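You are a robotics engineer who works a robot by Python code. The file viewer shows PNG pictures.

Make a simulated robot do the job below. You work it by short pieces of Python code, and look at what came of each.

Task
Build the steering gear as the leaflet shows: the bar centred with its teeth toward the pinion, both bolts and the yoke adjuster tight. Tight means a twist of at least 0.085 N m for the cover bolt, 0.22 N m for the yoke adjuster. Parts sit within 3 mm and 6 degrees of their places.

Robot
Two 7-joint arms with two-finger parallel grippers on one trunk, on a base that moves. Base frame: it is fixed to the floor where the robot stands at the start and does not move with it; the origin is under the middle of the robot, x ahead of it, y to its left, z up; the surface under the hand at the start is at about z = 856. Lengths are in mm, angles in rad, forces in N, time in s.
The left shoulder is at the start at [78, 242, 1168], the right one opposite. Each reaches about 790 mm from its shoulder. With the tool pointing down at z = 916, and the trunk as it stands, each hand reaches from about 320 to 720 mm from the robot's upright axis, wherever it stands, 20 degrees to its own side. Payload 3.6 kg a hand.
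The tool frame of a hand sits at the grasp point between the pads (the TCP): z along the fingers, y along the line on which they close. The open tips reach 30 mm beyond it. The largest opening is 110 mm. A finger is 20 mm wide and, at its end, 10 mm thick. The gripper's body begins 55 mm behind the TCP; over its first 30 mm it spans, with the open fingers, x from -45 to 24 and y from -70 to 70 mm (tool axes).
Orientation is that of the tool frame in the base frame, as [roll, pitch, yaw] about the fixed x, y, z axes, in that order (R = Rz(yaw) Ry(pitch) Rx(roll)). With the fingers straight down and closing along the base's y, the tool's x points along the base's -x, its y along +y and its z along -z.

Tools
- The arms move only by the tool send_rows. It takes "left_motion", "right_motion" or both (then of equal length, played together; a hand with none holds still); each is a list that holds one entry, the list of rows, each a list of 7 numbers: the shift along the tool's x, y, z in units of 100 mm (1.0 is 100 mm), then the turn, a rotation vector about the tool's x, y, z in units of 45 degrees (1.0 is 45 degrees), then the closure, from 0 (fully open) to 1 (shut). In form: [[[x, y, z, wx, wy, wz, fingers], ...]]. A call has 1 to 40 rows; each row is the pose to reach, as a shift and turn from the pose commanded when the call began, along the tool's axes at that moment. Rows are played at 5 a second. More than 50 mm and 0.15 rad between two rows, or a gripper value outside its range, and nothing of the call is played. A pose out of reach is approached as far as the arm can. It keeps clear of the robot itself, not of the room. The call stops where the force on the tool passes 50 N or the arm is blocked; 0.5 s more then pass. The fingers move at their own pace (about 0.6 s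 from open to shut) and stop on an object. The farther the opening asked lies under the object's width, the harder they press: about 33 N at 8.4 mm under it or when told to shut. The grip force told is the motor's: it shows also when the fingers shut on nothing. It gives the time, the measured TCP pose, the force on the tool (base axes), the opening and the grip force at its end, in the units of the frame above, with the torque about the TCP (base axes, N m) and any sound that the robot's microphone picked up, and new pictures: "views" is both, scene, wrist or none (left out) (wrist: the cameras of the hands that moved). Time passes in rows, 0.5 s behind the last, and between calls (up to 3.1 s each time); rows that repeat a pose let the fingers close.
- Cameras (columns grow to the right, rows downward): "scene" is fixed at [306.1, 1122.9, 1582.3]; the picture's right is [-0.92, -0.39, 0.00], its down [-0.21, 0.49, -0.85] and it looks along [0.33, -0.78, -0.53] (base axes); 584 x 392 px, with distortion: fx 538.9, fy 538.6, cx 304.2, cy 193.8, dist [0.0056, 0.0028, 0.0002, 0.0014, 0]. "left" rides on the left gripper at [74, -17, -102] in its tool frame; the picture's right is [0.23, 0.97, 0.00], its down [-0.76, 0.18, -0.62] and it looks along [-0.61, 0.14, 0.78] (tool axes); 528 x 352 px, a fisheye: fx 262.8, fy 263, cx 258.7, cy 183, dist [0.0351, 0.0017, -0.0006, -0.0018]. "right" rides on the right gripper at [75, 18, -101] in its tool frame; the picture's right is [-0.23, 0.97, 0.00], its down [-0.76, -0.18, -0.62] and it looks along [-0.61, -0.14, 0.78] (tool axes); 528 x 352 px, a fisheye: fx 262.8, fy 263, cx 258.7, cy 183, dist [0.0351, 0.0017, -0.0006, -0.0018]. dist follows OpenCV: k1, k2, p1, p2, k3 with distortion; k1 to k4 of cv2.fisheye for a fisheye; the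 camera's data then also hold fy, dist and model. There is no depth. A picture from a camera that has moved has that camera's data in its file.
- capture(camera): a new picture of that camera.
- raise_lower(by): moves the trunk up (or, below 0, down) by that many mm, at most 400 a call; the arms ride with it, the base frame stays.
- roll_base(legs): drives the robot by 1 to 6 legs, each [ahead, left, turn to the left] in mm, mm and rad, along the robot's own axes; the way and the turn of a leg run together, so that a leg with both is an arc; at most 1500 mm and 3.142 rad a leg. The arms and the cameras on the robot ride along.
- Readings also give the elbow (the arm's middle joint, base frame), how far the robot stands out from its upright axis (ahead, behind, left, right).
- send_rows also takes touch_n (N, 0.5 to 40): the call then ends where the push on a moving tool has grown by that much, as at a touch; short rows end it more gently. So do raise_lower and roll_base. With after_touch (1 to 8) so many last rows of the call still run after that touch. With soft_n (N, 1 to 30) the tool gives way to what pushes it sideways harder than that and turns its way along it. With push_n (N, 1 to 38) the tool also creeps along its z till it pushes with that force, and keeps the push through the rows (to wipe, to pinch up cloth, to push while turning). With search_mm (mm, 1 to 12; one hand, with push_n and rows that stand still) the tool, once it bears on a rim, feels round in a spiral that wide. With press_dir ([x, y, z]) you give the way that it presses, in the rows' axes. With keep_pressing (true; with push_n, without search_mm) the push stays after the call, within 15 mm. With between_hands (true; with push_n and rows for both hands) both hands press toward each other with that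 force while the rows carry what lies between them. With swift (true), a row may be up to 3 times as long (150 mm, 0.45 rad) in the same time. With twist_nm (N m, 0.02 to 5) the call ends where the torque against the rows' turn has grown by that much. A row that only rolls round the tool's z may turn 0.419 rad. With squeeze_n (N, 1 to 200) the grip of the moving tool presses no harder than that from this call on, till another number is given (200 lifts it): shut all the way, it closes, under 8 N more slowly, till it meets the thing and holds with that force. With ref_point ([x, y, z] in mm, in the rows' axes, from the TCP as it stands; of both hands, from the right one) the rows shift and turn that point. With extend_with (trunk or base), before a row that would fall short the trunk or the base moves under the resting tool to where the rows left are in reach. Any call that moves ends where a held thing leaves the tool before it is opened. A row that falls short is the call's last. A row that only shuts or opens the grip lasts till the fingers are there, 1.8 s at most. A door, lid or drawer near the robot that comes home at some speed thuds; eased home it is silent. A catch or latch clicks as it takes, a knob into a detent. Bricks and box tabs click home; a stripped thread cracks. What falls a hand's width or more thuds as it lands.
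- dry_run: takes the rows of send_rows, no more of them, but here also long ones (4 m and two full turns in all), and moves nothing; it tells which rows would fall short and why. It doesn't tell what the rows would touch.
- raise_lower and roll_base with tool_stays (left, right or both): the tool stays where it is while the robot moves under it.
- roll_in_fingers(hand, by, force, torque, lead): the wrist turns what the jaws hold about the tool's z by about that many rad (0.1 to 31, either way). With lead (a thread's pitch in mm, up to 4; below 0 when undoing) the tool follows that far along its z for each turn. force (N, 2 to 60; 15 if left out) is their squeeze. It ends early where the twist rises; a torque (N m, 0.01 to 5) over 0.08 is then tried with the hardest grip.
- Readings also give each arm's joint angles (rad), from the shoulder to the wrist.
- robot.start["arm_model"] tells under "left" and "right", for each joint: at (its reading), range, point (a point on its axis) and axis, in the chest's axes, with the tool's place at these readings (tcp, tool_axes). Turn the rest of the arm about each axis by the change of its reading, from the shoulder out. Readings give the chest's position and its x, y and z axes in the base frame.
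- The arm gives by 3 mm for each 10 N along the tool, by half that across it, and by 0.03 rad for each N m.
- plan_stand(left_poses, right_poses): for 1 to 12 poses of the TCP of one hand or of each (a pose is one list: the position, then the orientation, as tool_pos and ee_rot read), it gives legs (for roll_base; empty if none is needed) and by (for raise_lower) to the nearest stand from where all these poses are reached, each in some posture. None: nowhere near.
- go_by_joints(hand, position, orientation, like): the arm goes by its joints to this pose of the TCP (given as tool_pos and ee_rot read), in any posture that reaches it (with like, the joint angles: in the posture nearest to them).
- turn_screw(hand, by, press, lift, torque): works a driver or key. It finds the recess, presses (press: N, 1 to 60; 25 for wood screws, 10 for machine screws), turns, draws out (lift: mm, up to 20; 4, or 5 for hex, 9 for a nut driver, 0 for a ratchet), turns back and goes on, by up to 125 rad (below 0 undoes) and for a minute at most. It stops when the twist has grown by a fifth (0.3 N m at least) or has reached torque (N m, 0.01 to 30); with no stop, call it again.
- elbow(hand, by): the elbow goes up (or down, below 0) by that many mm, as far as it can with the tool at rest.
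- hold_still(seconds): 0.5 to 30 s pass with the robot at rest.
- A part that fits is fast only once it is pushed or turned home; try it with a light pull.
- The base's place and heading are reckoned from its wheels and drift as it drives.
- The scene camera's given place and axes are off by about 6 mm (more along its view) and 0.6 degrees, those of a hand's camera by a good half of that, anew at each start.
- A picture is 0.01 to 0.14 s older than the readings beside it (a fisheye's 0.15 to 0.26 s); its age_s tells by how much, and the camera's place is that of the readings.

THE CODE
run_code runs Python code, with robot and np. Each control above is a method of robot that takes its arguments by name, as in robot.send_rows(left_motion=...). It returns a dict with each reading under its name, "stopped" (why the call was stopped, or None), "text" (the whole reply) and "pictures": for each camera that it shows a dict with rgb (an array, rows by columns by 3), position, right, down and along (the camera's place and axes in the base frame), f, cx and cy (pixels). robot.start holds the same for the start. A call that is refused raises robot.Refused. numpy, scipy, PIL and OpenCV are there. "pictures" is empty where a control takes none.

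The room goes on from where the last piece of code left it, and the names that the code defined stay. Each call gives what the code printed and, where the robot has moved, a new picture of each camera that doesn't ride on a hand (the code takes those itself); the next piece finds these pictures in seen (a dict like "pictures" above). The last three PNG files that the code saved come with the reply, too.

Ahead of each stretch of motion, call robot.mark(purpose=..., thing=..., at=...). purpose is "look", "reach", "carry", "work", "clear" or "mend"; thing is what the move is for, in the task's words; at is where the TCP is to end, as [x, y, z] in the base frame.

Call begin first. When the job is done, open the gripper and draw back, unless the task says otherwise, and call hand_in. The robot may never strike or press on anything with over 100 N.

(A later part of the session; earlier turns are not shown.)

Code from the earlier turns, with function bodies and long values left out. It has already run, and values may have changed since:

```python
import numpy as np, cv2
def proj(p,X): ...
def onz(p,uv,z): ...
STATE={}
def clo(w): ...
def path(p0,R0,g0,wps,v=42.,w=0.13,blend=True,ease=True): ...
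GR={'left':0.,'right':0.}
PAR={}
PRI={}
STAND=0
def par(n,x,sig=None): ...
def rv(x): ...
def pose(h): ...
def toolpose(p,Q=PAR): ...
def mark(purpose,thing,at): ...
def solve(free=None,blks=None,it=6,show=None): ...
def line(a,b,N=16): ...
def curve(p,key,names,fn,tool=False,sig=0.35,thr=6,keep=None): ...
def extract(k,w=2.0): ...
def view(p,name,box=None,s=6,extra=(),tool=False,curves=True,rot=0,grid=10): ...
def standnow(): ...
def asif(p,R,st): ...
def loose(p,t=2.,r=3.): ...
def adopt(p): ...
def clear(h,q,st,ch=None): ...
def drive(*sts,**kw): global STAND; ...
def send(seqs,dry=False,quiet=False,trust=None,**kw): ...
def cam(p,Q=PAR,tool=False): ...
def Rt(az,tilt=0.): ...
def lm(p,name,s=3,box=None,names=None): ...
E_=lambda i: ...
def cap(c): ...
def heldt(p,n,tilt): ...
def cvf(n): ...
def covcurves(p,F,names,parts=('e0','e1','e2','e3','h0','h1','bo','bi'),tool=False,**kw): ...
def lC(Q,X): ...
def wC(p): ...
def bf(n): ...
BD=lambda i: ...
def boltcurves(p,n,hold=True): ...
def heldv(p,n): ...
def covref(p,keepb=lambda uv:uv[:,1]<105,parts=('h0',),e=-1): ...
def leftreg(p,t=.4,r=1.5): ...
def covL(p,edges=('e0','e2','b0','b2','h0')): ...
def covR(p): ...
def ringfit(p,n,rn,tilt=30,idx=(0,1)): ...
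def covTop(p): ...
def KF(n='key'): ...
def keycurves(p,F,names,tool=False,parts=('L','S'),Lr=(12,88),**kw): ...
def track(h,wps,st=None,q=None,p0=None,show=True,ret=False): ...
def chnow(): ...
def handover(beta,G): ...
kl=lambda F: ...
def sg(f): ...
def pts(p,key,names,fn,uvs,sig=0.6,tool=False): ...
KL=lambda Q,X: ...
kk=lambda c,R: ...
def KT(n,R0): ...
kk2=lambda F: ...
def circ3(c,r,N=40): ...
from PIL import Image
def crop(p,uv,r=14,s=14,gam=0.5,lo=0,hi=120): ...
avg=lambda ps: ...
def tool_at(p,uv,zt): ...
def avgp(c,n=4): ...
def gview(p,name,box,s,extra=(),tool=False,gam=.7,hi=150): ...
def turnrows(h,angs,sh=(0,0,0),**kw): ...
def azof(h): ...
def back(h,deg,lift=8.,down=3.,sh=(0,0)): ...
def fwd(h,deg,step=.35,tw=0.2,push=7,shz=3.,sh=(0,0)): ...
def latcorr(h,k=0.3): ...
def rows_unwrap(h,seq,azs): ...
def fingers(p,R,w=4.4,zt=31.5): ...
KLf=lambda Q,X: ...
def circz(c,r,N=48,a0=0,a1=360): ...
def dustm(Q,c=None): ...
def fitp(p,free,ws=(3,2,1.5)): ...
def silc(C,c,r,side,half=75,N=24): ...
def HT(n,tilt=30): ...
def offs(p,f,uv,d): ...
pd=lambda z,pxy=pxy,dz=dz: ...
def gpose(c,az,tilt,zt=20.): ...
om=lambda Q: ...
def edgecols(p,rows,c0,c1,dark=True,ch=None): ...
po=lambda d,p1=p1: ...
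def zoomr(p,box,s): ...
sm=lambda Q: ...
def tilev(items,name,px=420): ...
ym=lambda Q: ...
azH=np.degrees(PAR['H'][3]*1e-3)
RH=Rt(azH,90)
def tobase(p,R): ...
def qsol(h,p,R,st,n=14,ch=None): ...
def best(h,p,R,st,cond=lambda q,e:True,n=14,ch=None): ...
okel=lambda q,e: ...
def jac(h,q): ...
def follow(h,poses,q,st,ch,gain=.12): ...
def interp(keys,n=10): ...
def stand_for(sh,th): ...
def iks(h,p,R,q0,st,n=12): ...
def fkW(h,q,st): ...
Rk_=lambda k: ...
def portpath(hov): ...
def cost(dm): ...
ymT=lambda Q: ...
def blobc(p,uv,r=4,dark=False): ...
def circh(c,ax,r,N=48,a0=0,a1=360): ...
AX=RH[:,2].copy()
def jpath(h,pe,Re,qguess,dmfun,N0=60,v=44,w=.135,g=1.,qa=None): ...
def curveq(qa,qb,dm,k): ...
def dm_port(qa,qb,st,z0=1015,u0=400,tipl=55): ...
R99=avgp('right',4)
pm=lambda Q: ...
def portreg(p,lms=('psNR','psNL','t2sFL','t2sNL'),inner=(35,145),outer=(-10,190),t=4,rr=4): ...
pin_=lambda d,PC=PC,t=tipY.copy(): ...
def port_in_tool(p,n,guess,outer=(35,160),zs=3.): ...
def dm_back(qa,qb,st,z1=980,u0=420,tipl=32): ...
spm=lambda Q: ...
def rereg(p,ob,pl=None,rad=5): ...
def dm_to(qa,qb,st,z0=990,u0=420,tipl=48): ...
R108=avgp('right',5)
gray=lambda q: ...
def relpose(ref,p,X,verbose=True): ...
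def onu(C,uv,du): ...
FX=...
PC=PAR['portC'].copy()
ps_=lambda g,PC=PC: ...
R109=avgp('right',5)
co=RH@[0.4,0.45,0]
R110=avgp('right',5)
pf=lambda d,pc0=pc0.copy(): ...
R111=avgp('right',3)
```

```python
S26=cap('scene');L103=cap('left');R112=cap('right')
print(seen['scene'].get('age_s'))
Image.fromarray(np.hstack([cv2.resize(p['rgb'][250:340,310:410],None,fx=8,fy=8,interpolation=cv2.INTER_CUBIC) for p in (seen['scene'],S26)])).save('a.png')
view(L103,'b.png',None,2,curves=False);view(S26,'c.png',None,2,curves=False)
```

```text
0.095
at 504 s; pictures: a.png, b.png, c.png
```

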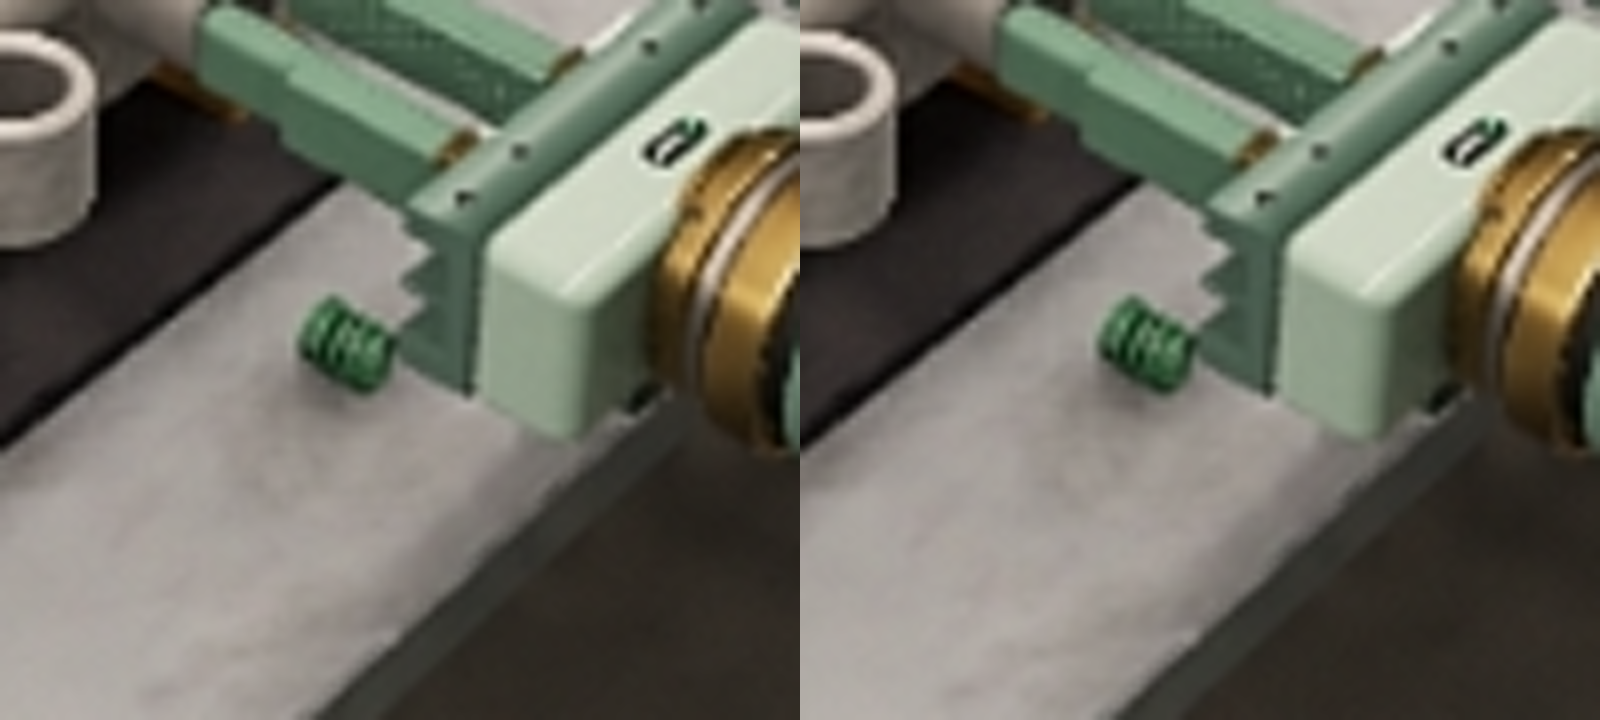

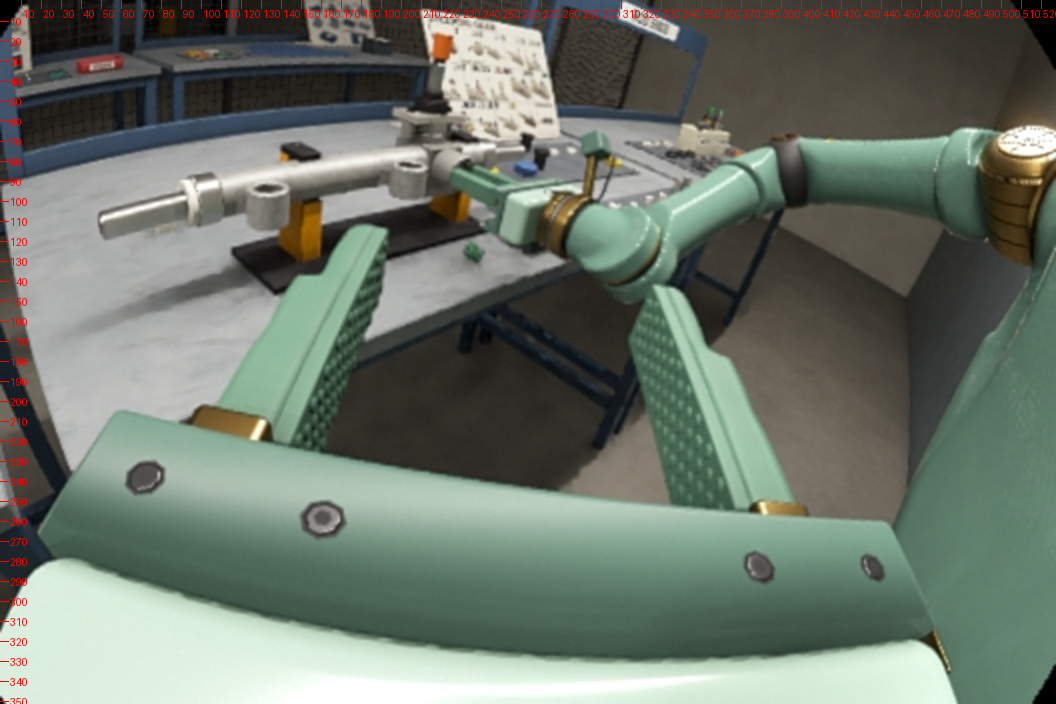

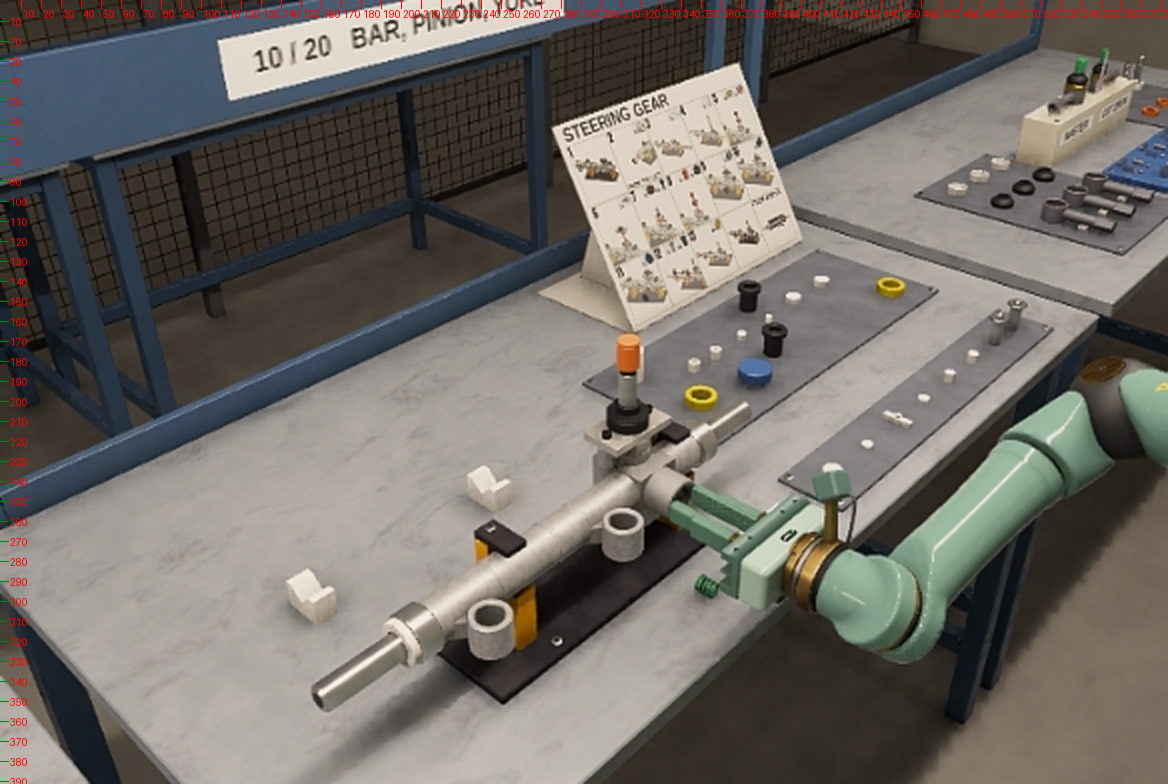

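```python
S26a=avgp('scene',5);L103a=avgp('left',4)
par('spL',[358,540,860.2,0],[15,15,.3,600])
def spl(Q,d,r=None):
    a=Q['spL'][3]*1e-3;ax=np.array([np.cos(a),np.sin(a),0]);c=Q['spL'][:3]+ax*d
    return c if r is None else circh(c,ax,r)
print(onz(cam(S26a,PAR,False),(352.8,292.6),860.2),onz(cam(L103a,PAR,False),(236.3,125.7),860.2))
PAR['spL'][:2]=onz(cam(S26a,PAR,False),(352.8,292.6),860.2)[:2]
tilev([(p,PAR['spL'][:3],30,[spl(PAR,-10,8.6),spl(PAR,10,8.6)]) for p in(S26a,L103a)],'a.png',500) 
view(S26a,'b.png',(340,280,368,306),25,extra=[spl(PAR,-10,8.6),spl(PAR,10,8.6)],curves=False)
stQ=(-60,345,34.);ch=chnow()
RT=Rt(azH,20)
def spring_pose(c,ax_az,tilt=20,over=6.,below=5.5):
    """right TCP pose holding the lying spring (centre c) by its rear end"""
    R=Rt(ax_az,tilt);e=np.array([np.cos(np.radians(ax_az)),np.sin(np.radians(ax_az)),0])
    # lowest fingertip corner is (-10,30.3); leading corner (+10,30.3)
    lead=np.array(c)+e*(-10+over)
    return lead,R
for nm,h,p,R in(('Rpick','right',np.array([335,540,885.]),RT),('Rport','right',np.array([383,523,968.]),RT),('Lhover','left',np.array([335,502,945.]),RH),('Lpush','left',np.array([375,502,945.]),RH)):
    S=[]
    for m,q,e in qsol(h,p,R,stQ,30):
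        if m>.2 and all(np.abs(q-q2).max()>.9 for q2 in S): S.append(q);print(nm,'%.2f'%m,q.round(2),e.round())
```

```text
[363.48 525.86 860.2 ] [362.5  521.57 860.2 ]
Rpick 0.51 [ 1.87  0.21 -2.04  1.93 -2.35  1.61  1.88] [ 417.  325. 1192.]
Rpick 0.35 [ 2.03  0.11 -2.21  1.93  1.77 -1.36 -0.34] [ 396.  346. 1238.]
Rport 0.55 [ 1.99  0.4  -1.9   1.96 -2.29  1.75  1.61] [ 432.  269. 1228.]
Rport 0.42 [ 2.2   0.3  -2.15  1.96  1.95 -1.44 -0.55] [ 408.  285. 1287.]
Lhover 0.47 [ 0.89  0.29 -1.6   2.04 -0.42 -1.33 -1.32] [  1. 750. 933.]
Lhover 0.47 [ 0.24  0.1  -0.98  2.04  2.21  0.71  0.59] [-105.  613.  853.]
Lhover 0.47 [ 1.23  0.23 -1.92  2.04  1.96  1.65  1.23] [  64.  771. 1005.]
Lpush 0.61 [ 1.08  0.21 -1.71  1.9  -0.32 -1.38 -1.15] [ 48. 753. 971.]
Lpush 0.60 [ 0.74  0.2  -1.37  1.9   2.07  1.08  1.  ] [ -8. 712. 906.]
Lpush 0.30 [ 1.65 -0.04 -2.26  1.9   2.16  1.85  1.59] [ 142.  728. 1117.]
at 504 s; pictures: a.png, b.png
```

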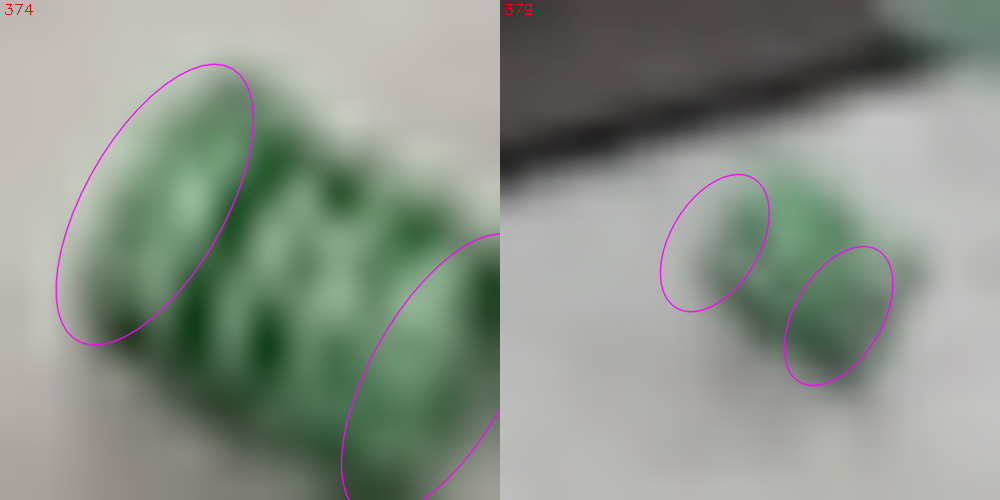

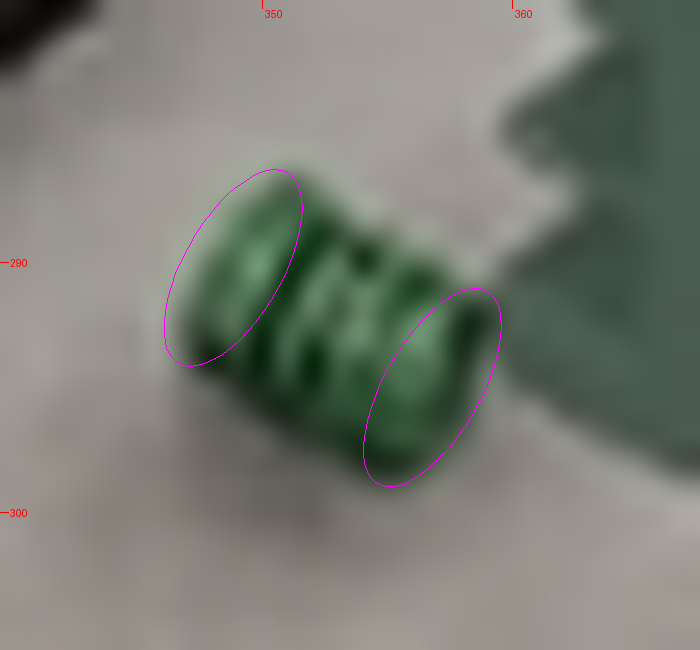

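```python
TL=17.;RT=Rt(azH,TL)
def sp_grasp(c,az,over=7.,clr=0.8,zb=851.5):
    R=Rt(az,TL);e=np.array([np.cos(np.radians(az)),np.sin(np.radians(az)),0])
    lead=R@[10,0,30.3];low=R@[-10,0,30.3]
    p=np.array(c,float)+e*(-10+over)-e*(lead@e);p[2]=zb+clr-low[2];return p,R
gp,gR=sp_grasp(PAR['spL'][:3],azH);print(gp,gR.T@(PAR['spL'][:3]-gp))
hv=gp+[0,0,42]
wr=[(pf(-25),RH,clo(30)),(np.array([338,523,945.]),Rt(azH,65),clo(34)),(hv,gR,clo(36))]
sr=path(*pose('right'),GR['right'],wr,40,.135);sr+=[sr[-1]];print(len(sr))
m,e,j,qs=follow('right',[(p,R) for p,R,g in sr],STATE['right_joint angles'],standnow(),chnow());print(m,e,qs[-1][0].round(2),[clear('right',x[0],standnow(),ch)[0] for x in qs[::3]])
send({'right':sr+[(gp,gR,clo(30))]},dry=True)
# two-hand test as if at stQ
cS_t=gR.T@(PAR['spL'][:3]-gp)
pRp=PC-RT@cS_t+AX*3;print(pRp)
LP=lambda d,w=32:PC+AX*d-RH@[0,-(w/2+5),30.3]
seqR=[(hv+[0,0,50],gR,1.),(*asif(pRp+[40,-200,40],RT,stQ),1.),(*asif(pRp-AX*20,RT,stQ),1.)]+[(*asif(pRp,RT,stQ),clo(17))]*5
pl,Rl=pose('left')
seqL=[(pl,Rl,clo(32))]*2+[(*asif(LP(-50)+[-20,80,40],Rt(-20,90),stQ),clo(32))]+[(*asif(LP(d),RH,stQ),clo(32)) for d in(-45,-25,-10,0,4)]
send({'right':seqR,'left':seqL},dry=True)
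```

```text
[342.06 525.58 884.2 ] [13.47  0.   29.21]
13
0.4050771401470197 1.1818806369467591e-09 [ 1.22  1.11 -1.07  1.71  1.66 -1.81 -1.46] [(61, 'wrist', 'bench'), (84, 'palm', 'port'), (74, 'palm', 'port'), (56, 'palm', 'port'), (47, 'palm', 'port')]
every row is in reach
[382.6  522.89 969.2 ]
every row is in reach
at 504 s; pictures: scene
```

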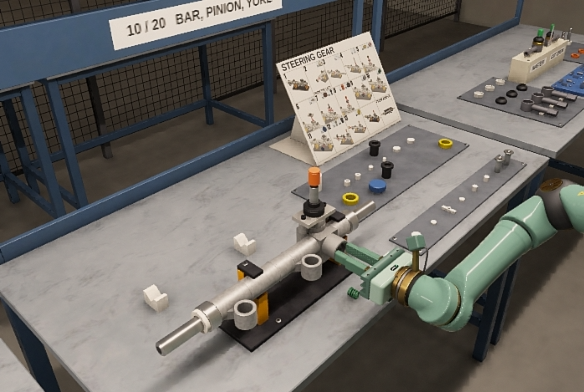

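```python
mark('mend','spring',gp)
r=send({'right':sr})
R113=avgp('right',4)
view(R113,'a.png',None,2,extra=[spl(PAR,-10,8.6),spl(PAR,10,8.6)]+pm(PAR),curves=False)
uv=proj(cam(R113,PAR,False),PAR['spL'][None,:3])[0]
view(R113,'b.png',(int(uv[0]-35),int(uv[1]-35),int(uv[0]+35),int(uv[1]+35)),12,extra=[spl(PAR,-10,8.6),spl(PAR,10,8.6)],curves=False)
```

```text
[right] read [340.92 526.71 928.65] est [341.95 525.69 926.44] miss [-1.12  1.16  2.45] [0.28 0.32 0.59] F [-0.3  -0.33 -0.9 ]
t 506.7 stopped: None
  right F [-0.3  -0.33 -0.9 ] T [ 0.01 -0.02 -0.05] w 35.0 gf 0.0 q [ 1.23  1.11 -1.08  1.71  1.67 -1.81 -1.46]
at 507 s; pictures: scene, a.png, b.png
```

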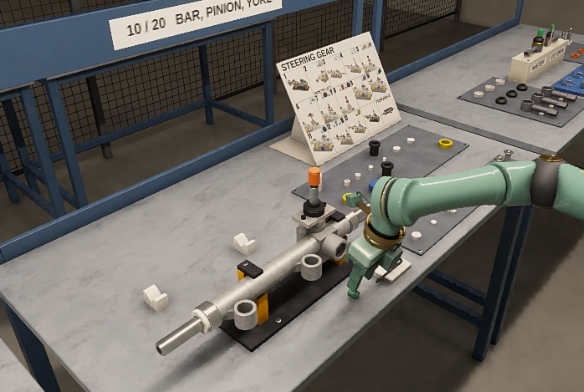

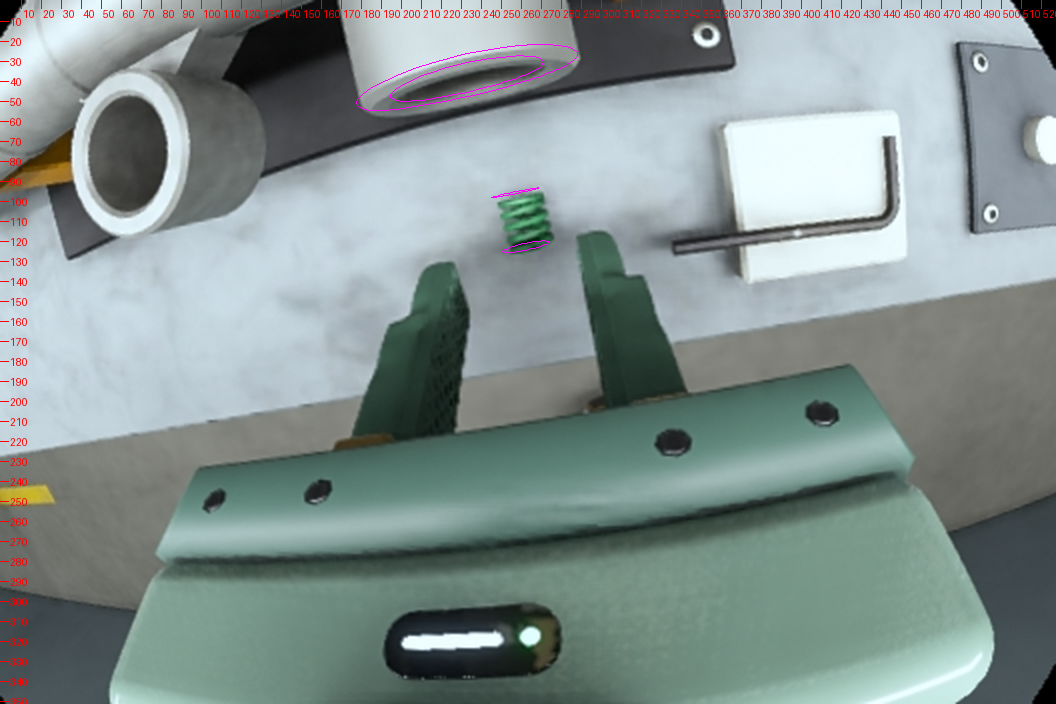

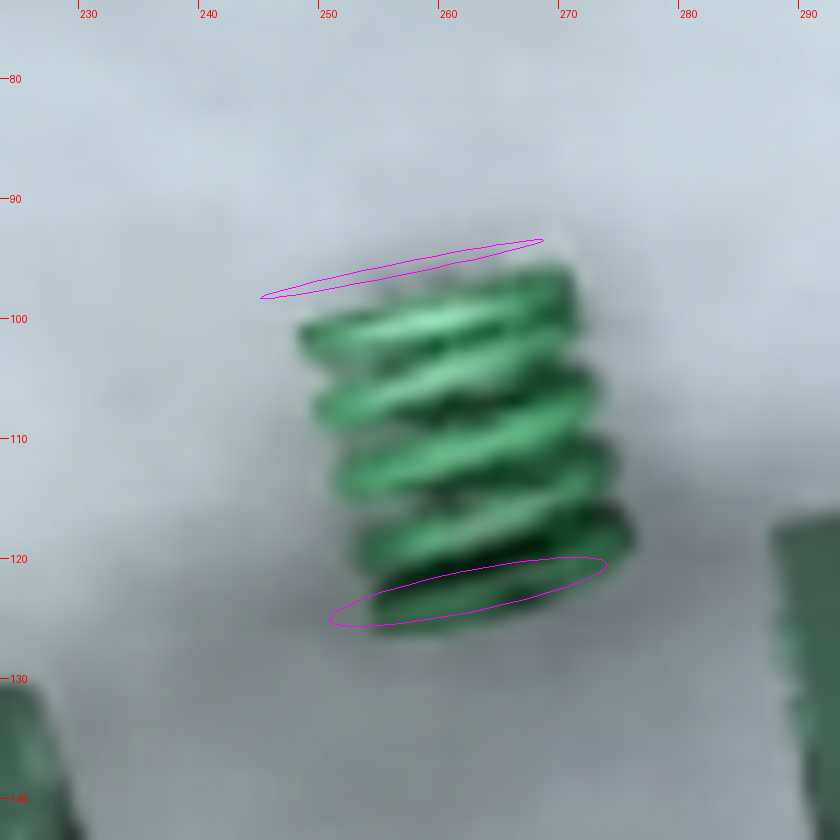

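```python
p=R113;e='e%d'%p['id'];PRI[e][1][:]=[3,3,3,6,6,8]
ns=('psNR','t2sFL','t2sNL');uvs=[blobc(p,u,r_) for u,r_ in(((353,17),9),((490,31),6),((495.5,106.5),5))]
pts(p,'reg',[],lambda Q:[Q[n] for n in ns],uvs,0.7);solve([e])
curve(p,'eye',['eye1','reye1'],lambda Q,C:circz(Q['eye1']-[0,0,.5],13.6,40))
curve(p,'p_o',['portC'],lambda Q,C:circh(Q['portC']+AX*1.0,AX,21.3,20,200,340))
fitp(p,[e],(3,2))
par('spLL',[19.],[1.]);PRI['spL'][1][3]=100
corn=lambda Q:[spl(Q,d*Q['spLL'][0]/2)+s*8.6*np.array([-np.sin(Q['spL'][3]*1e-3),np.cos(Q['spL'][3]*1e-3),0]) for d,s in((1,1),(1,-1),(-1,1),(-1,-1))]
pts(p,'spc',['spL','spLL'],corn,[(247.8,100.2),(271,95.3),(253.8,125.8),(277,120.3)],.5);solve(['spL','spLL']);print(PAR['spL'],PAR['spLL'])
view(p,'b.png',(230,80,300,140),10,extra=[spl(PAR,-9.5,8.6),spl(PAR,9.5,8.6)],curves=False)
view(p,'a.png',(20,0,380,140),3)
print(toolpose(p,PAR)[0])
```

```text
{'e383': array([ 2.78,  0.74,  0.54, -2.53, -3.11,  1.64])}
[365.29 524.82 860.21  31.97] [19.03]
[344.73 526.43 926.98]
at 507 s; pictures: b.png, a.png
```

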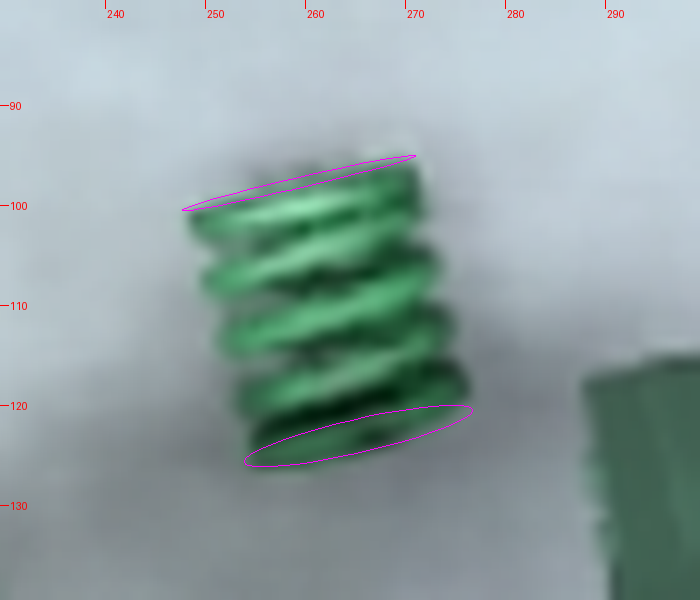

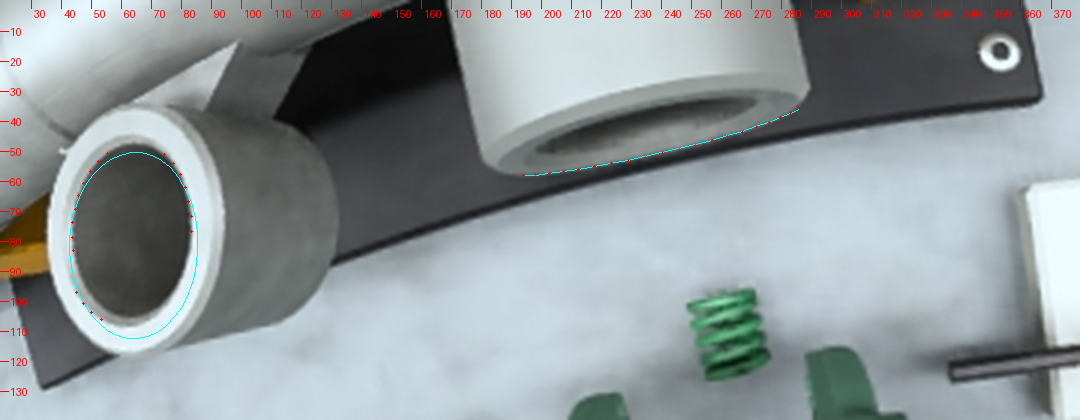

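```python
adopt(R113)
azS=np.degrees(PAR['spL'][3]*1e-3)
gp,gR=sp_grasp(PAR['spL'][:3],azS,over=7.5,clr=0.3)
r=send({'right':[(gp+[0,0,z],gR,clo(w_)) for z,w_ in((28,32),(14,29),(7,28),(3,28),(0,28),(-2,28),(-3.5,28))]},touch_n=2.5)
R114=avgp('right',3)
pr,Rr=toolpose(R114,PAR)
view(R114,'b.png',(215,85,305,165),10,extra=[spl(PAR,-9.5,8.6),spl(PAR,9.5,8.6)]+[pr+np.array([[10,s*14,20],[10,s*14,30.3],[-10,s*14,30.3]])@Rr.T for s in(1,-1)],curves=False)
```

```text
[right] read [340.87 523.42 884.05] est [344.38 524.15 884.05] miss [-3.52 -0.65  3.85] [ 0.44  0.1  -0.03] F [ 0.31 -0.53  1.4 ]
t 509.6 stopped: stopped in row 7 (right hand): the force on the tool changed by as much as was asked; the commanded pose now lies on the row's line, as far along as the tool got
  right F [ 0.31 -0.53  1.4 ] T [ 0.01 -0.04  0.04] w 28.3 gf 0.0 q [ 1.14  1.1  -1.09  1.68  1.55 -1.67 -1.53]
at 510 s; pictures: scene, b.png
```

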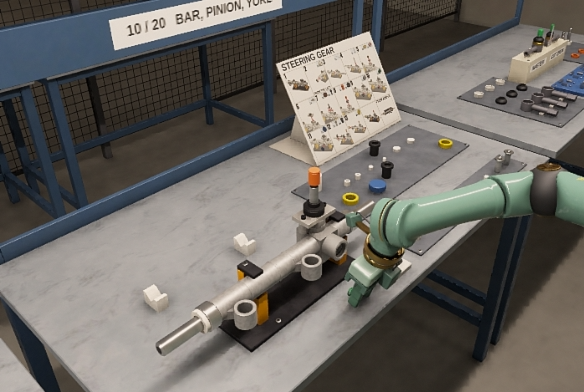

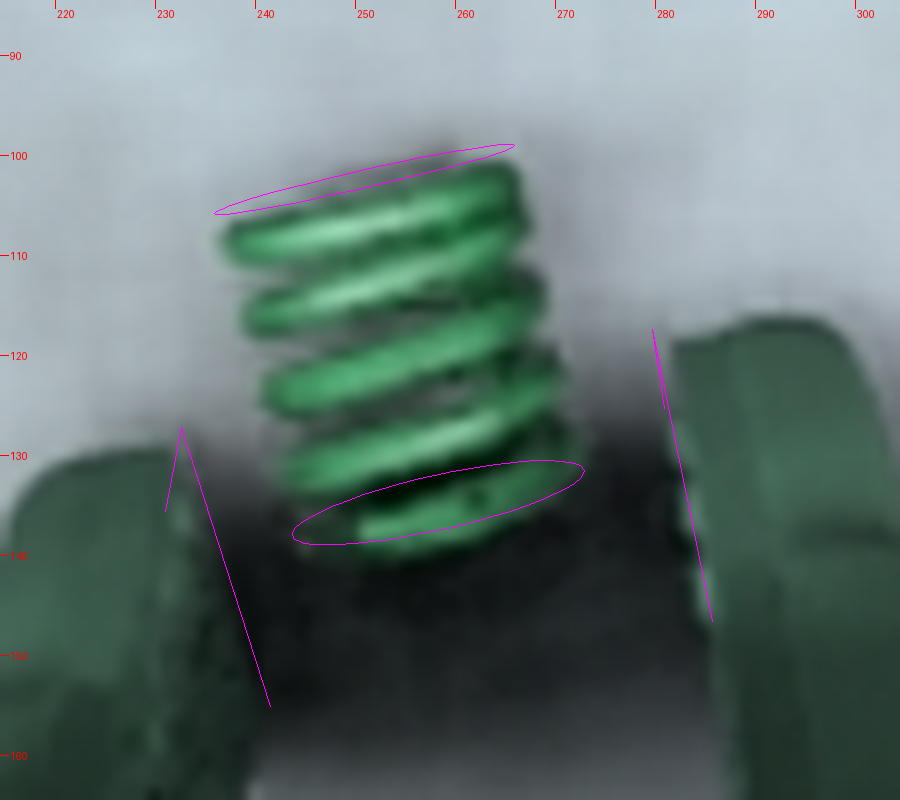

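```python
pr,Rr=pose('right');p1=pr+[-0.3,0,0.9]
r=send({'right':[(p1,gR,clo(22)),(p1,gR,1.),(p1,gR,1.)]},squeeze_n=14)
r=send({'right':[(p1+[0,0,4],gR,1.),(p1+[-3,0,14],gR,1.)]})
R115=avgp('right',4)
t=np.radians(TL);axT=np.array([np.cos(t),0,np.sin(t)]);upT=np.array([np.sin(t),0,-np.cos(t)])
par('hL',[12.1,0,29.0,0,0],[2,.4,1,30,15])
def hl(Q,d,r=None,N=40):
    Rm=rv(Q['hL'][3]*np.array([0,1,0.])+Q['hL'][4]*upT);c=Q['hL'][:3]+d*(Rm@axT)
    if r is None: return c
    a=np.linspace(0,2*np.pi,N);return c+r*(np.outer(np.cos(a),Rm@upT)+np.outer(np.sin(a),Rm@[0,1,0.]))
view(R115,'b.png',(215,85,305,165),10,extra=[hl(PAR,-9.5,8.6),hl(PAR,9.5,8.6)],tool=True,curves=False)
```

```text
[right] read [341.56 521.97 884.14] est [343.83 523.93 884.87] miss [-2.56 -2.13 -0.8 ] [0.28 0.32 0.03] F [0.21 0.15 0.15]
t 510.8 stopped: None
  right F [ 0.76 -0.03  0.1 ] T [-0.01 -0.01 -0.01] w 17.3 gf 11.7 q [ 1.14  1.1  -1.09  1.68  1.56 -1.68 -1.52]
  [right] read [338.77 523.52 898.55] est [340.85 524.09 898.91] miss [-2.32 -0.58 -0.4 ] [0.33 0.33 0.05] F [-0.94 -0.35 -0.7 ]
t 511.6 stopped: None
  right F [-0.94 -0.35 -0.7 ] T [0.02 0.01 0.01] w 17.3 gf 12.4 q [ 1.16  1.11 -1.08  1.71  1.59 -1.72 -1.5 ]
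at 512 s; pictures: scene, b.png
```

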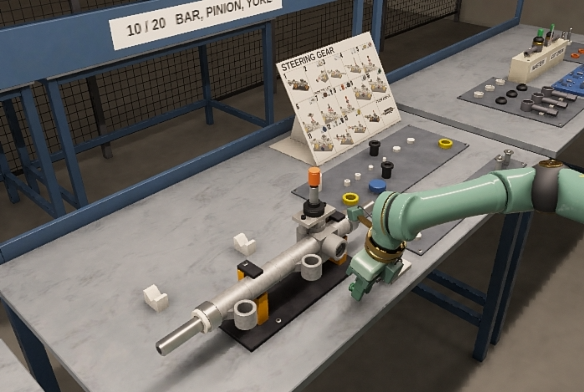

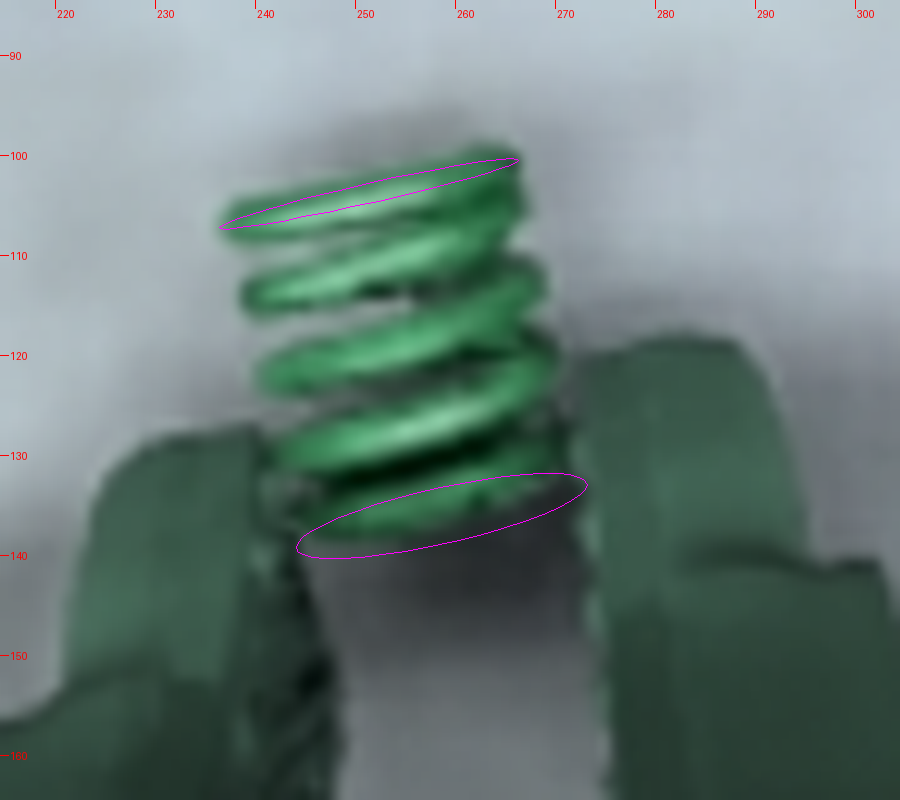

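```python
stN=standnow();stQ=(-60,345,stN[2]);dv=np.array([stQ[0]-stN[0],stQ[1]-stN[1],0])
pwait=np.array([285,665,968.]);Rwait=Rt(-15,90)
pr,Rr=pose('right');pl,Rl=pose('left')
hvR=np.array([328,524,950.])
sr=path(pr,Rr,1.,[(hvR,RT,1.)],20,.13);sl=path(pl,Rl,GR['left'],[(pwait-dv,Rwait,clo(32))],36,.13)
n=max(len(sr),len(sl));sr+=[sr[-1]]*(n-len(sr));sl+=[sl[-1]]*(n-len(sl))
send({'left':sl,'right':sr},dry=True)
ch=chnow();q=np.array(STATE['right_joint angles'])
for k in np.linspace(0,1,6):
    st=(stN[0]+dv[0]*k,stN[1]+dv[1]*k,stN[2]);o=iks('right',hvR,RT,q,st);q=o[0];print(round(k,1),q.round(2),round(o[2],2),o[1].round())
mark('mend','spring',hvR)
r=send({'left':sl,'right':sr})
```

```text
every row is in reach
0.0 [ 1.28  1.15 -1.09  1.79  1.73 -1.88 -1.39] 0.73 [ 136.  269. 1109.]
0.2 [ 1.35  1.08 -1.19  1.95  1.77 -1.97 -1.11] 0.56 [ 201.  244. 1109.]
0.4 [ 1.47  0.96 -1.35  2.06  1.82 -2.04 -0.83] 0.46 [ 270.  234. 1116.]
0.6 [ 1.59  0.8  -1.51  2.11  1.87 -2.06 -0.58] 0.4 [ 338.  241. 1132.]
0.8 [ 1.7   0.59 -1.64  2.1   1.92 -2.04 -0.37] 0.41 [ 394.  262. 1151.]
1.0 [ 1.76  0.36 -1.7   2.03  1.97 -2.02 -0.21] 0.48 [ 434.  286. 1166.]
  [left] read [ 14.04 896.97 968.38] est [ 13.67 897.16 968.11] miss [ 0.52 -0.28  0.38] [ 0.08 -0.05 -0.07] F [ 0.87 -0.31  0.3 ]
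  [right] read [326.16 523.99 949.25] est [327.82 524.   949.92] miss [-1.84  0.03 -0.75] [0.28 0.32 0.08] F [-0.69  0.7  -0.6 ]
t 513.9 stopped: None
  left F [ 0.87 -0.31  0.3 ] T [-0.01  0.01  0.03] w 31.5 gf 0.1 q [ 0.83  0.92 -1.26  2.17  2.16  0.39  1.69]
  right F [-0.69  0.7  -0.6 ] T [ 0.01 -0.03  0.  ] w 17.3 gf 12.3 q [ 1.26  1.15 -1.07  1.8   1.73 -1.88 -1.38]
at 514 s; pictures: scene
```

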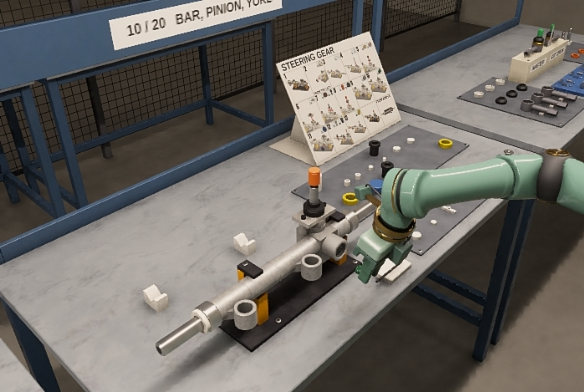

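```python
r=drive(stQ,tool_stays='right')
print(r['stopped'],pose('right')[0],pose('left')[0])
R116=avgp('right',4);L104=avgp('left',3)
view(R116,'a.png',None,2,extra=pm(PAR)+[circz(PAR[n],4) for n in('psNR','t2sFL','t2sNL')],curves=False)
lm(L104,'b.png',2)
```

```text
t 521.5 stopped: None
  left F [-1.03  1.32  0.2 ] T [ 0.02  0.01 -0.02] w 31.5 gf 0.0 q [ 0.83  0.92 -1.26  2.17  2.16  0.39  1.69]
  right F [ 0.16 -1.54  0.5 ] T [-0.01  0.03  0.01] w 17.3 gf 12.0 q [ 1.6   0.36 -1.54  2.04  2.02 -2.25 -0.12]
stand [-66.99 349.01  33.26]
None [326.31 526.85 949.95] [285.98 667.1  967.06]
at 522 s; pictures: scene, a.png, b.png
```

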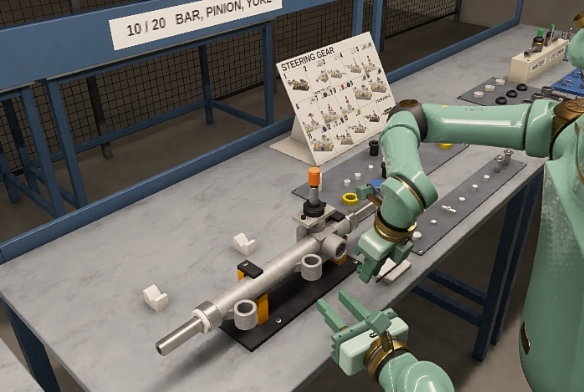

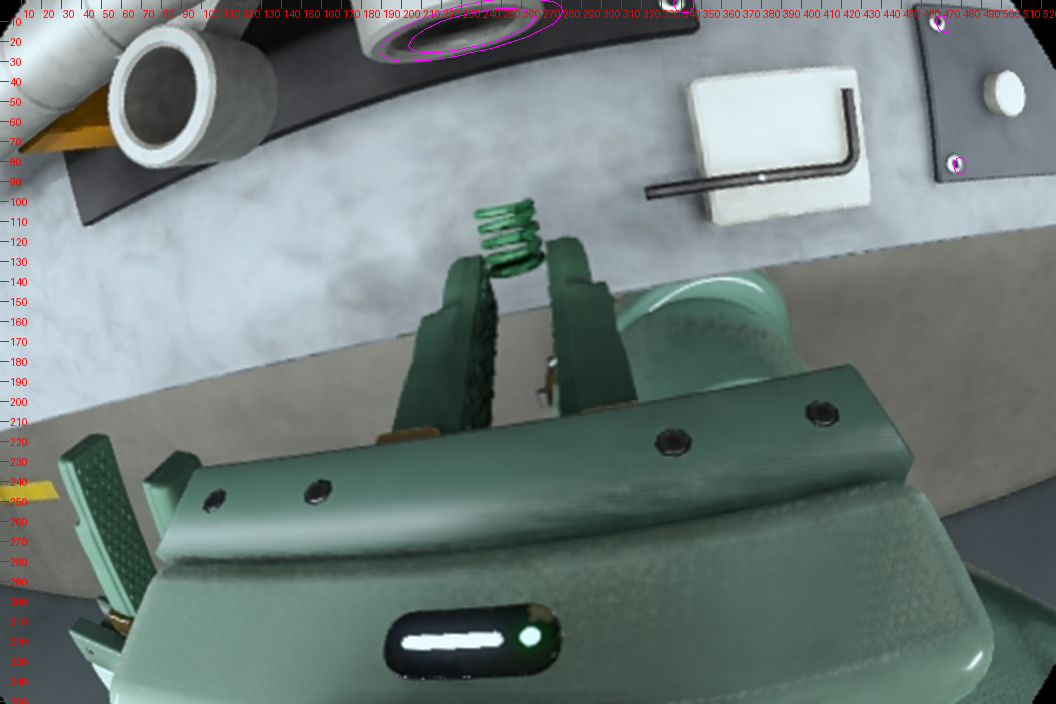

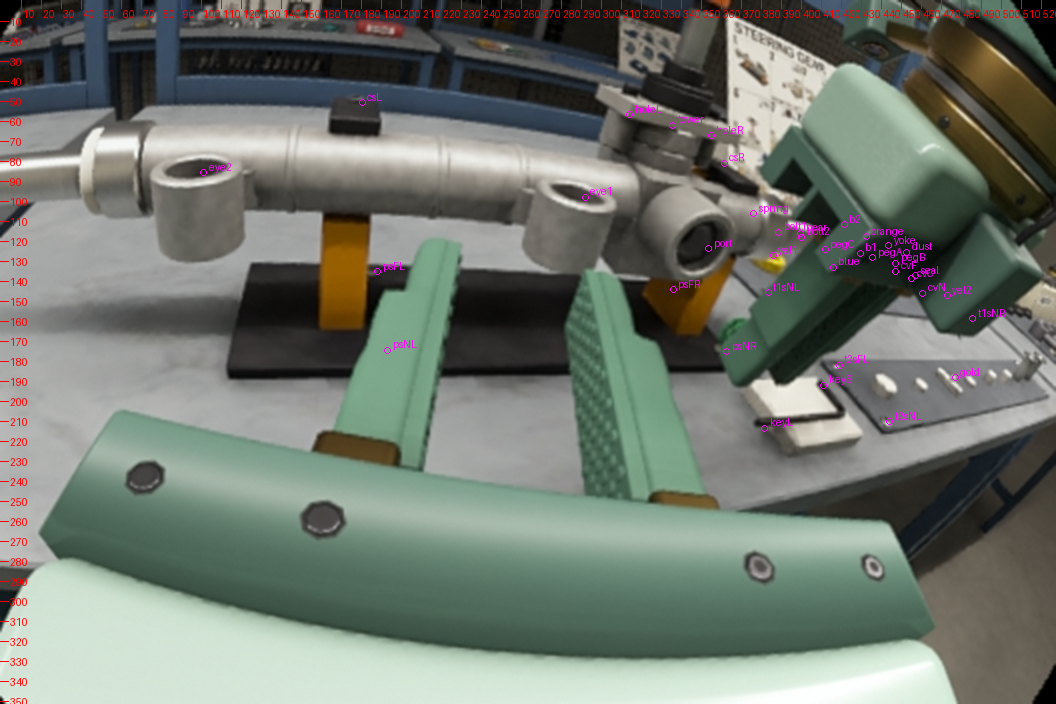

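```python
d='d%d'%STAND;eR='e%d'%R116['id'];eL='e%d'%L104['id'];loose(R116,2,3);loose(L104,2,3)
ns=('t2sFL','t2sNL');uvs=[blobc(R116,u,4) for u in((468.5,10.5),(477.3,81.7))]
pts(R116,'reg',[],lambda Q:[Q[n] for n in ns],uvs,0.7)
pts(L104,'reg',[],lambda Q:[Q['portC'],Q['eye2'],Q['eye1']],[(351.5,121),(98.5,85),(287.5,97.5)],1.5)
pts(R116,'reg2',[],lambda Q:[Q['portC']],[(230.5,13.5)],1.5)
solve([d,eR,eL]);print(PAR[d],PAR[eR],PAR[eL])
curve(L104,'p_o',['portC','portD'],lambda Q,C:circh(Q['portC'],AX,16.6,30,200,400))
curve(R116,'p_o',['portC'],lambda Q,C:circh(Q['portC']+AX*1.0,AX,21.3,20,200,340))
for w in(2.5,1.5):
    extract((L104['id'],'p_o'),w);extract((R116['id'],'p_o'),w);solve([d,eR,eL])
print(PAR[d],PAR[eR],PAR[eL],standnow())
pr,Rr=toolpose(R116,PAR)
def boxl(x0,x1,y0,y1,z0,z1):
    o=[]
    for z in(z0,z1): o.append(np.vstack([line(a,b,6) for a,b in zip([(x0,y0,z),(x1,y0,z),(x1,y1,z),(x0,y1,z)],[(x1,y0,z),(x1,y1,z),(x0,y1,z),(x0,y0,z)])]))
    for x in(x0,x1):
        for y in(y0,y1): o.append(line((x,y,z0),(x,y,z1),4))
    return o
view(L104,'a.png',(300,0,528,210),5,extra=[pr+c@Rr.T for c in boxl(-45,24,-70,70,-85,-55)+[hl(PAR,-8.2,8.6),hl(PAR,10.8,8.6)]]+pm(PAR),curves=False)
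view(cap('scene'),'b.png',(310,180,450,390),5,curves=False)
```

```text
[ 6.06 12.05  1.63  1.52 -0.07 26.97] [-0.14  0.47  1.43 -0.87 -0.73  0.52] [ 0.13 -0.5  -0.12  1.02 -0.   -0.45]
[ 5.85 12.87  1.6   1.57 -0.08 28.45] [-0.31  0.44  1.92 -1.48 -0.77  1.81] [ 0.3  -0.46 -1.09  3.16  0.29 -1.7 ] [-67.9  343.25  33.73]
at 522 s; pictures: a.png, b.png
```

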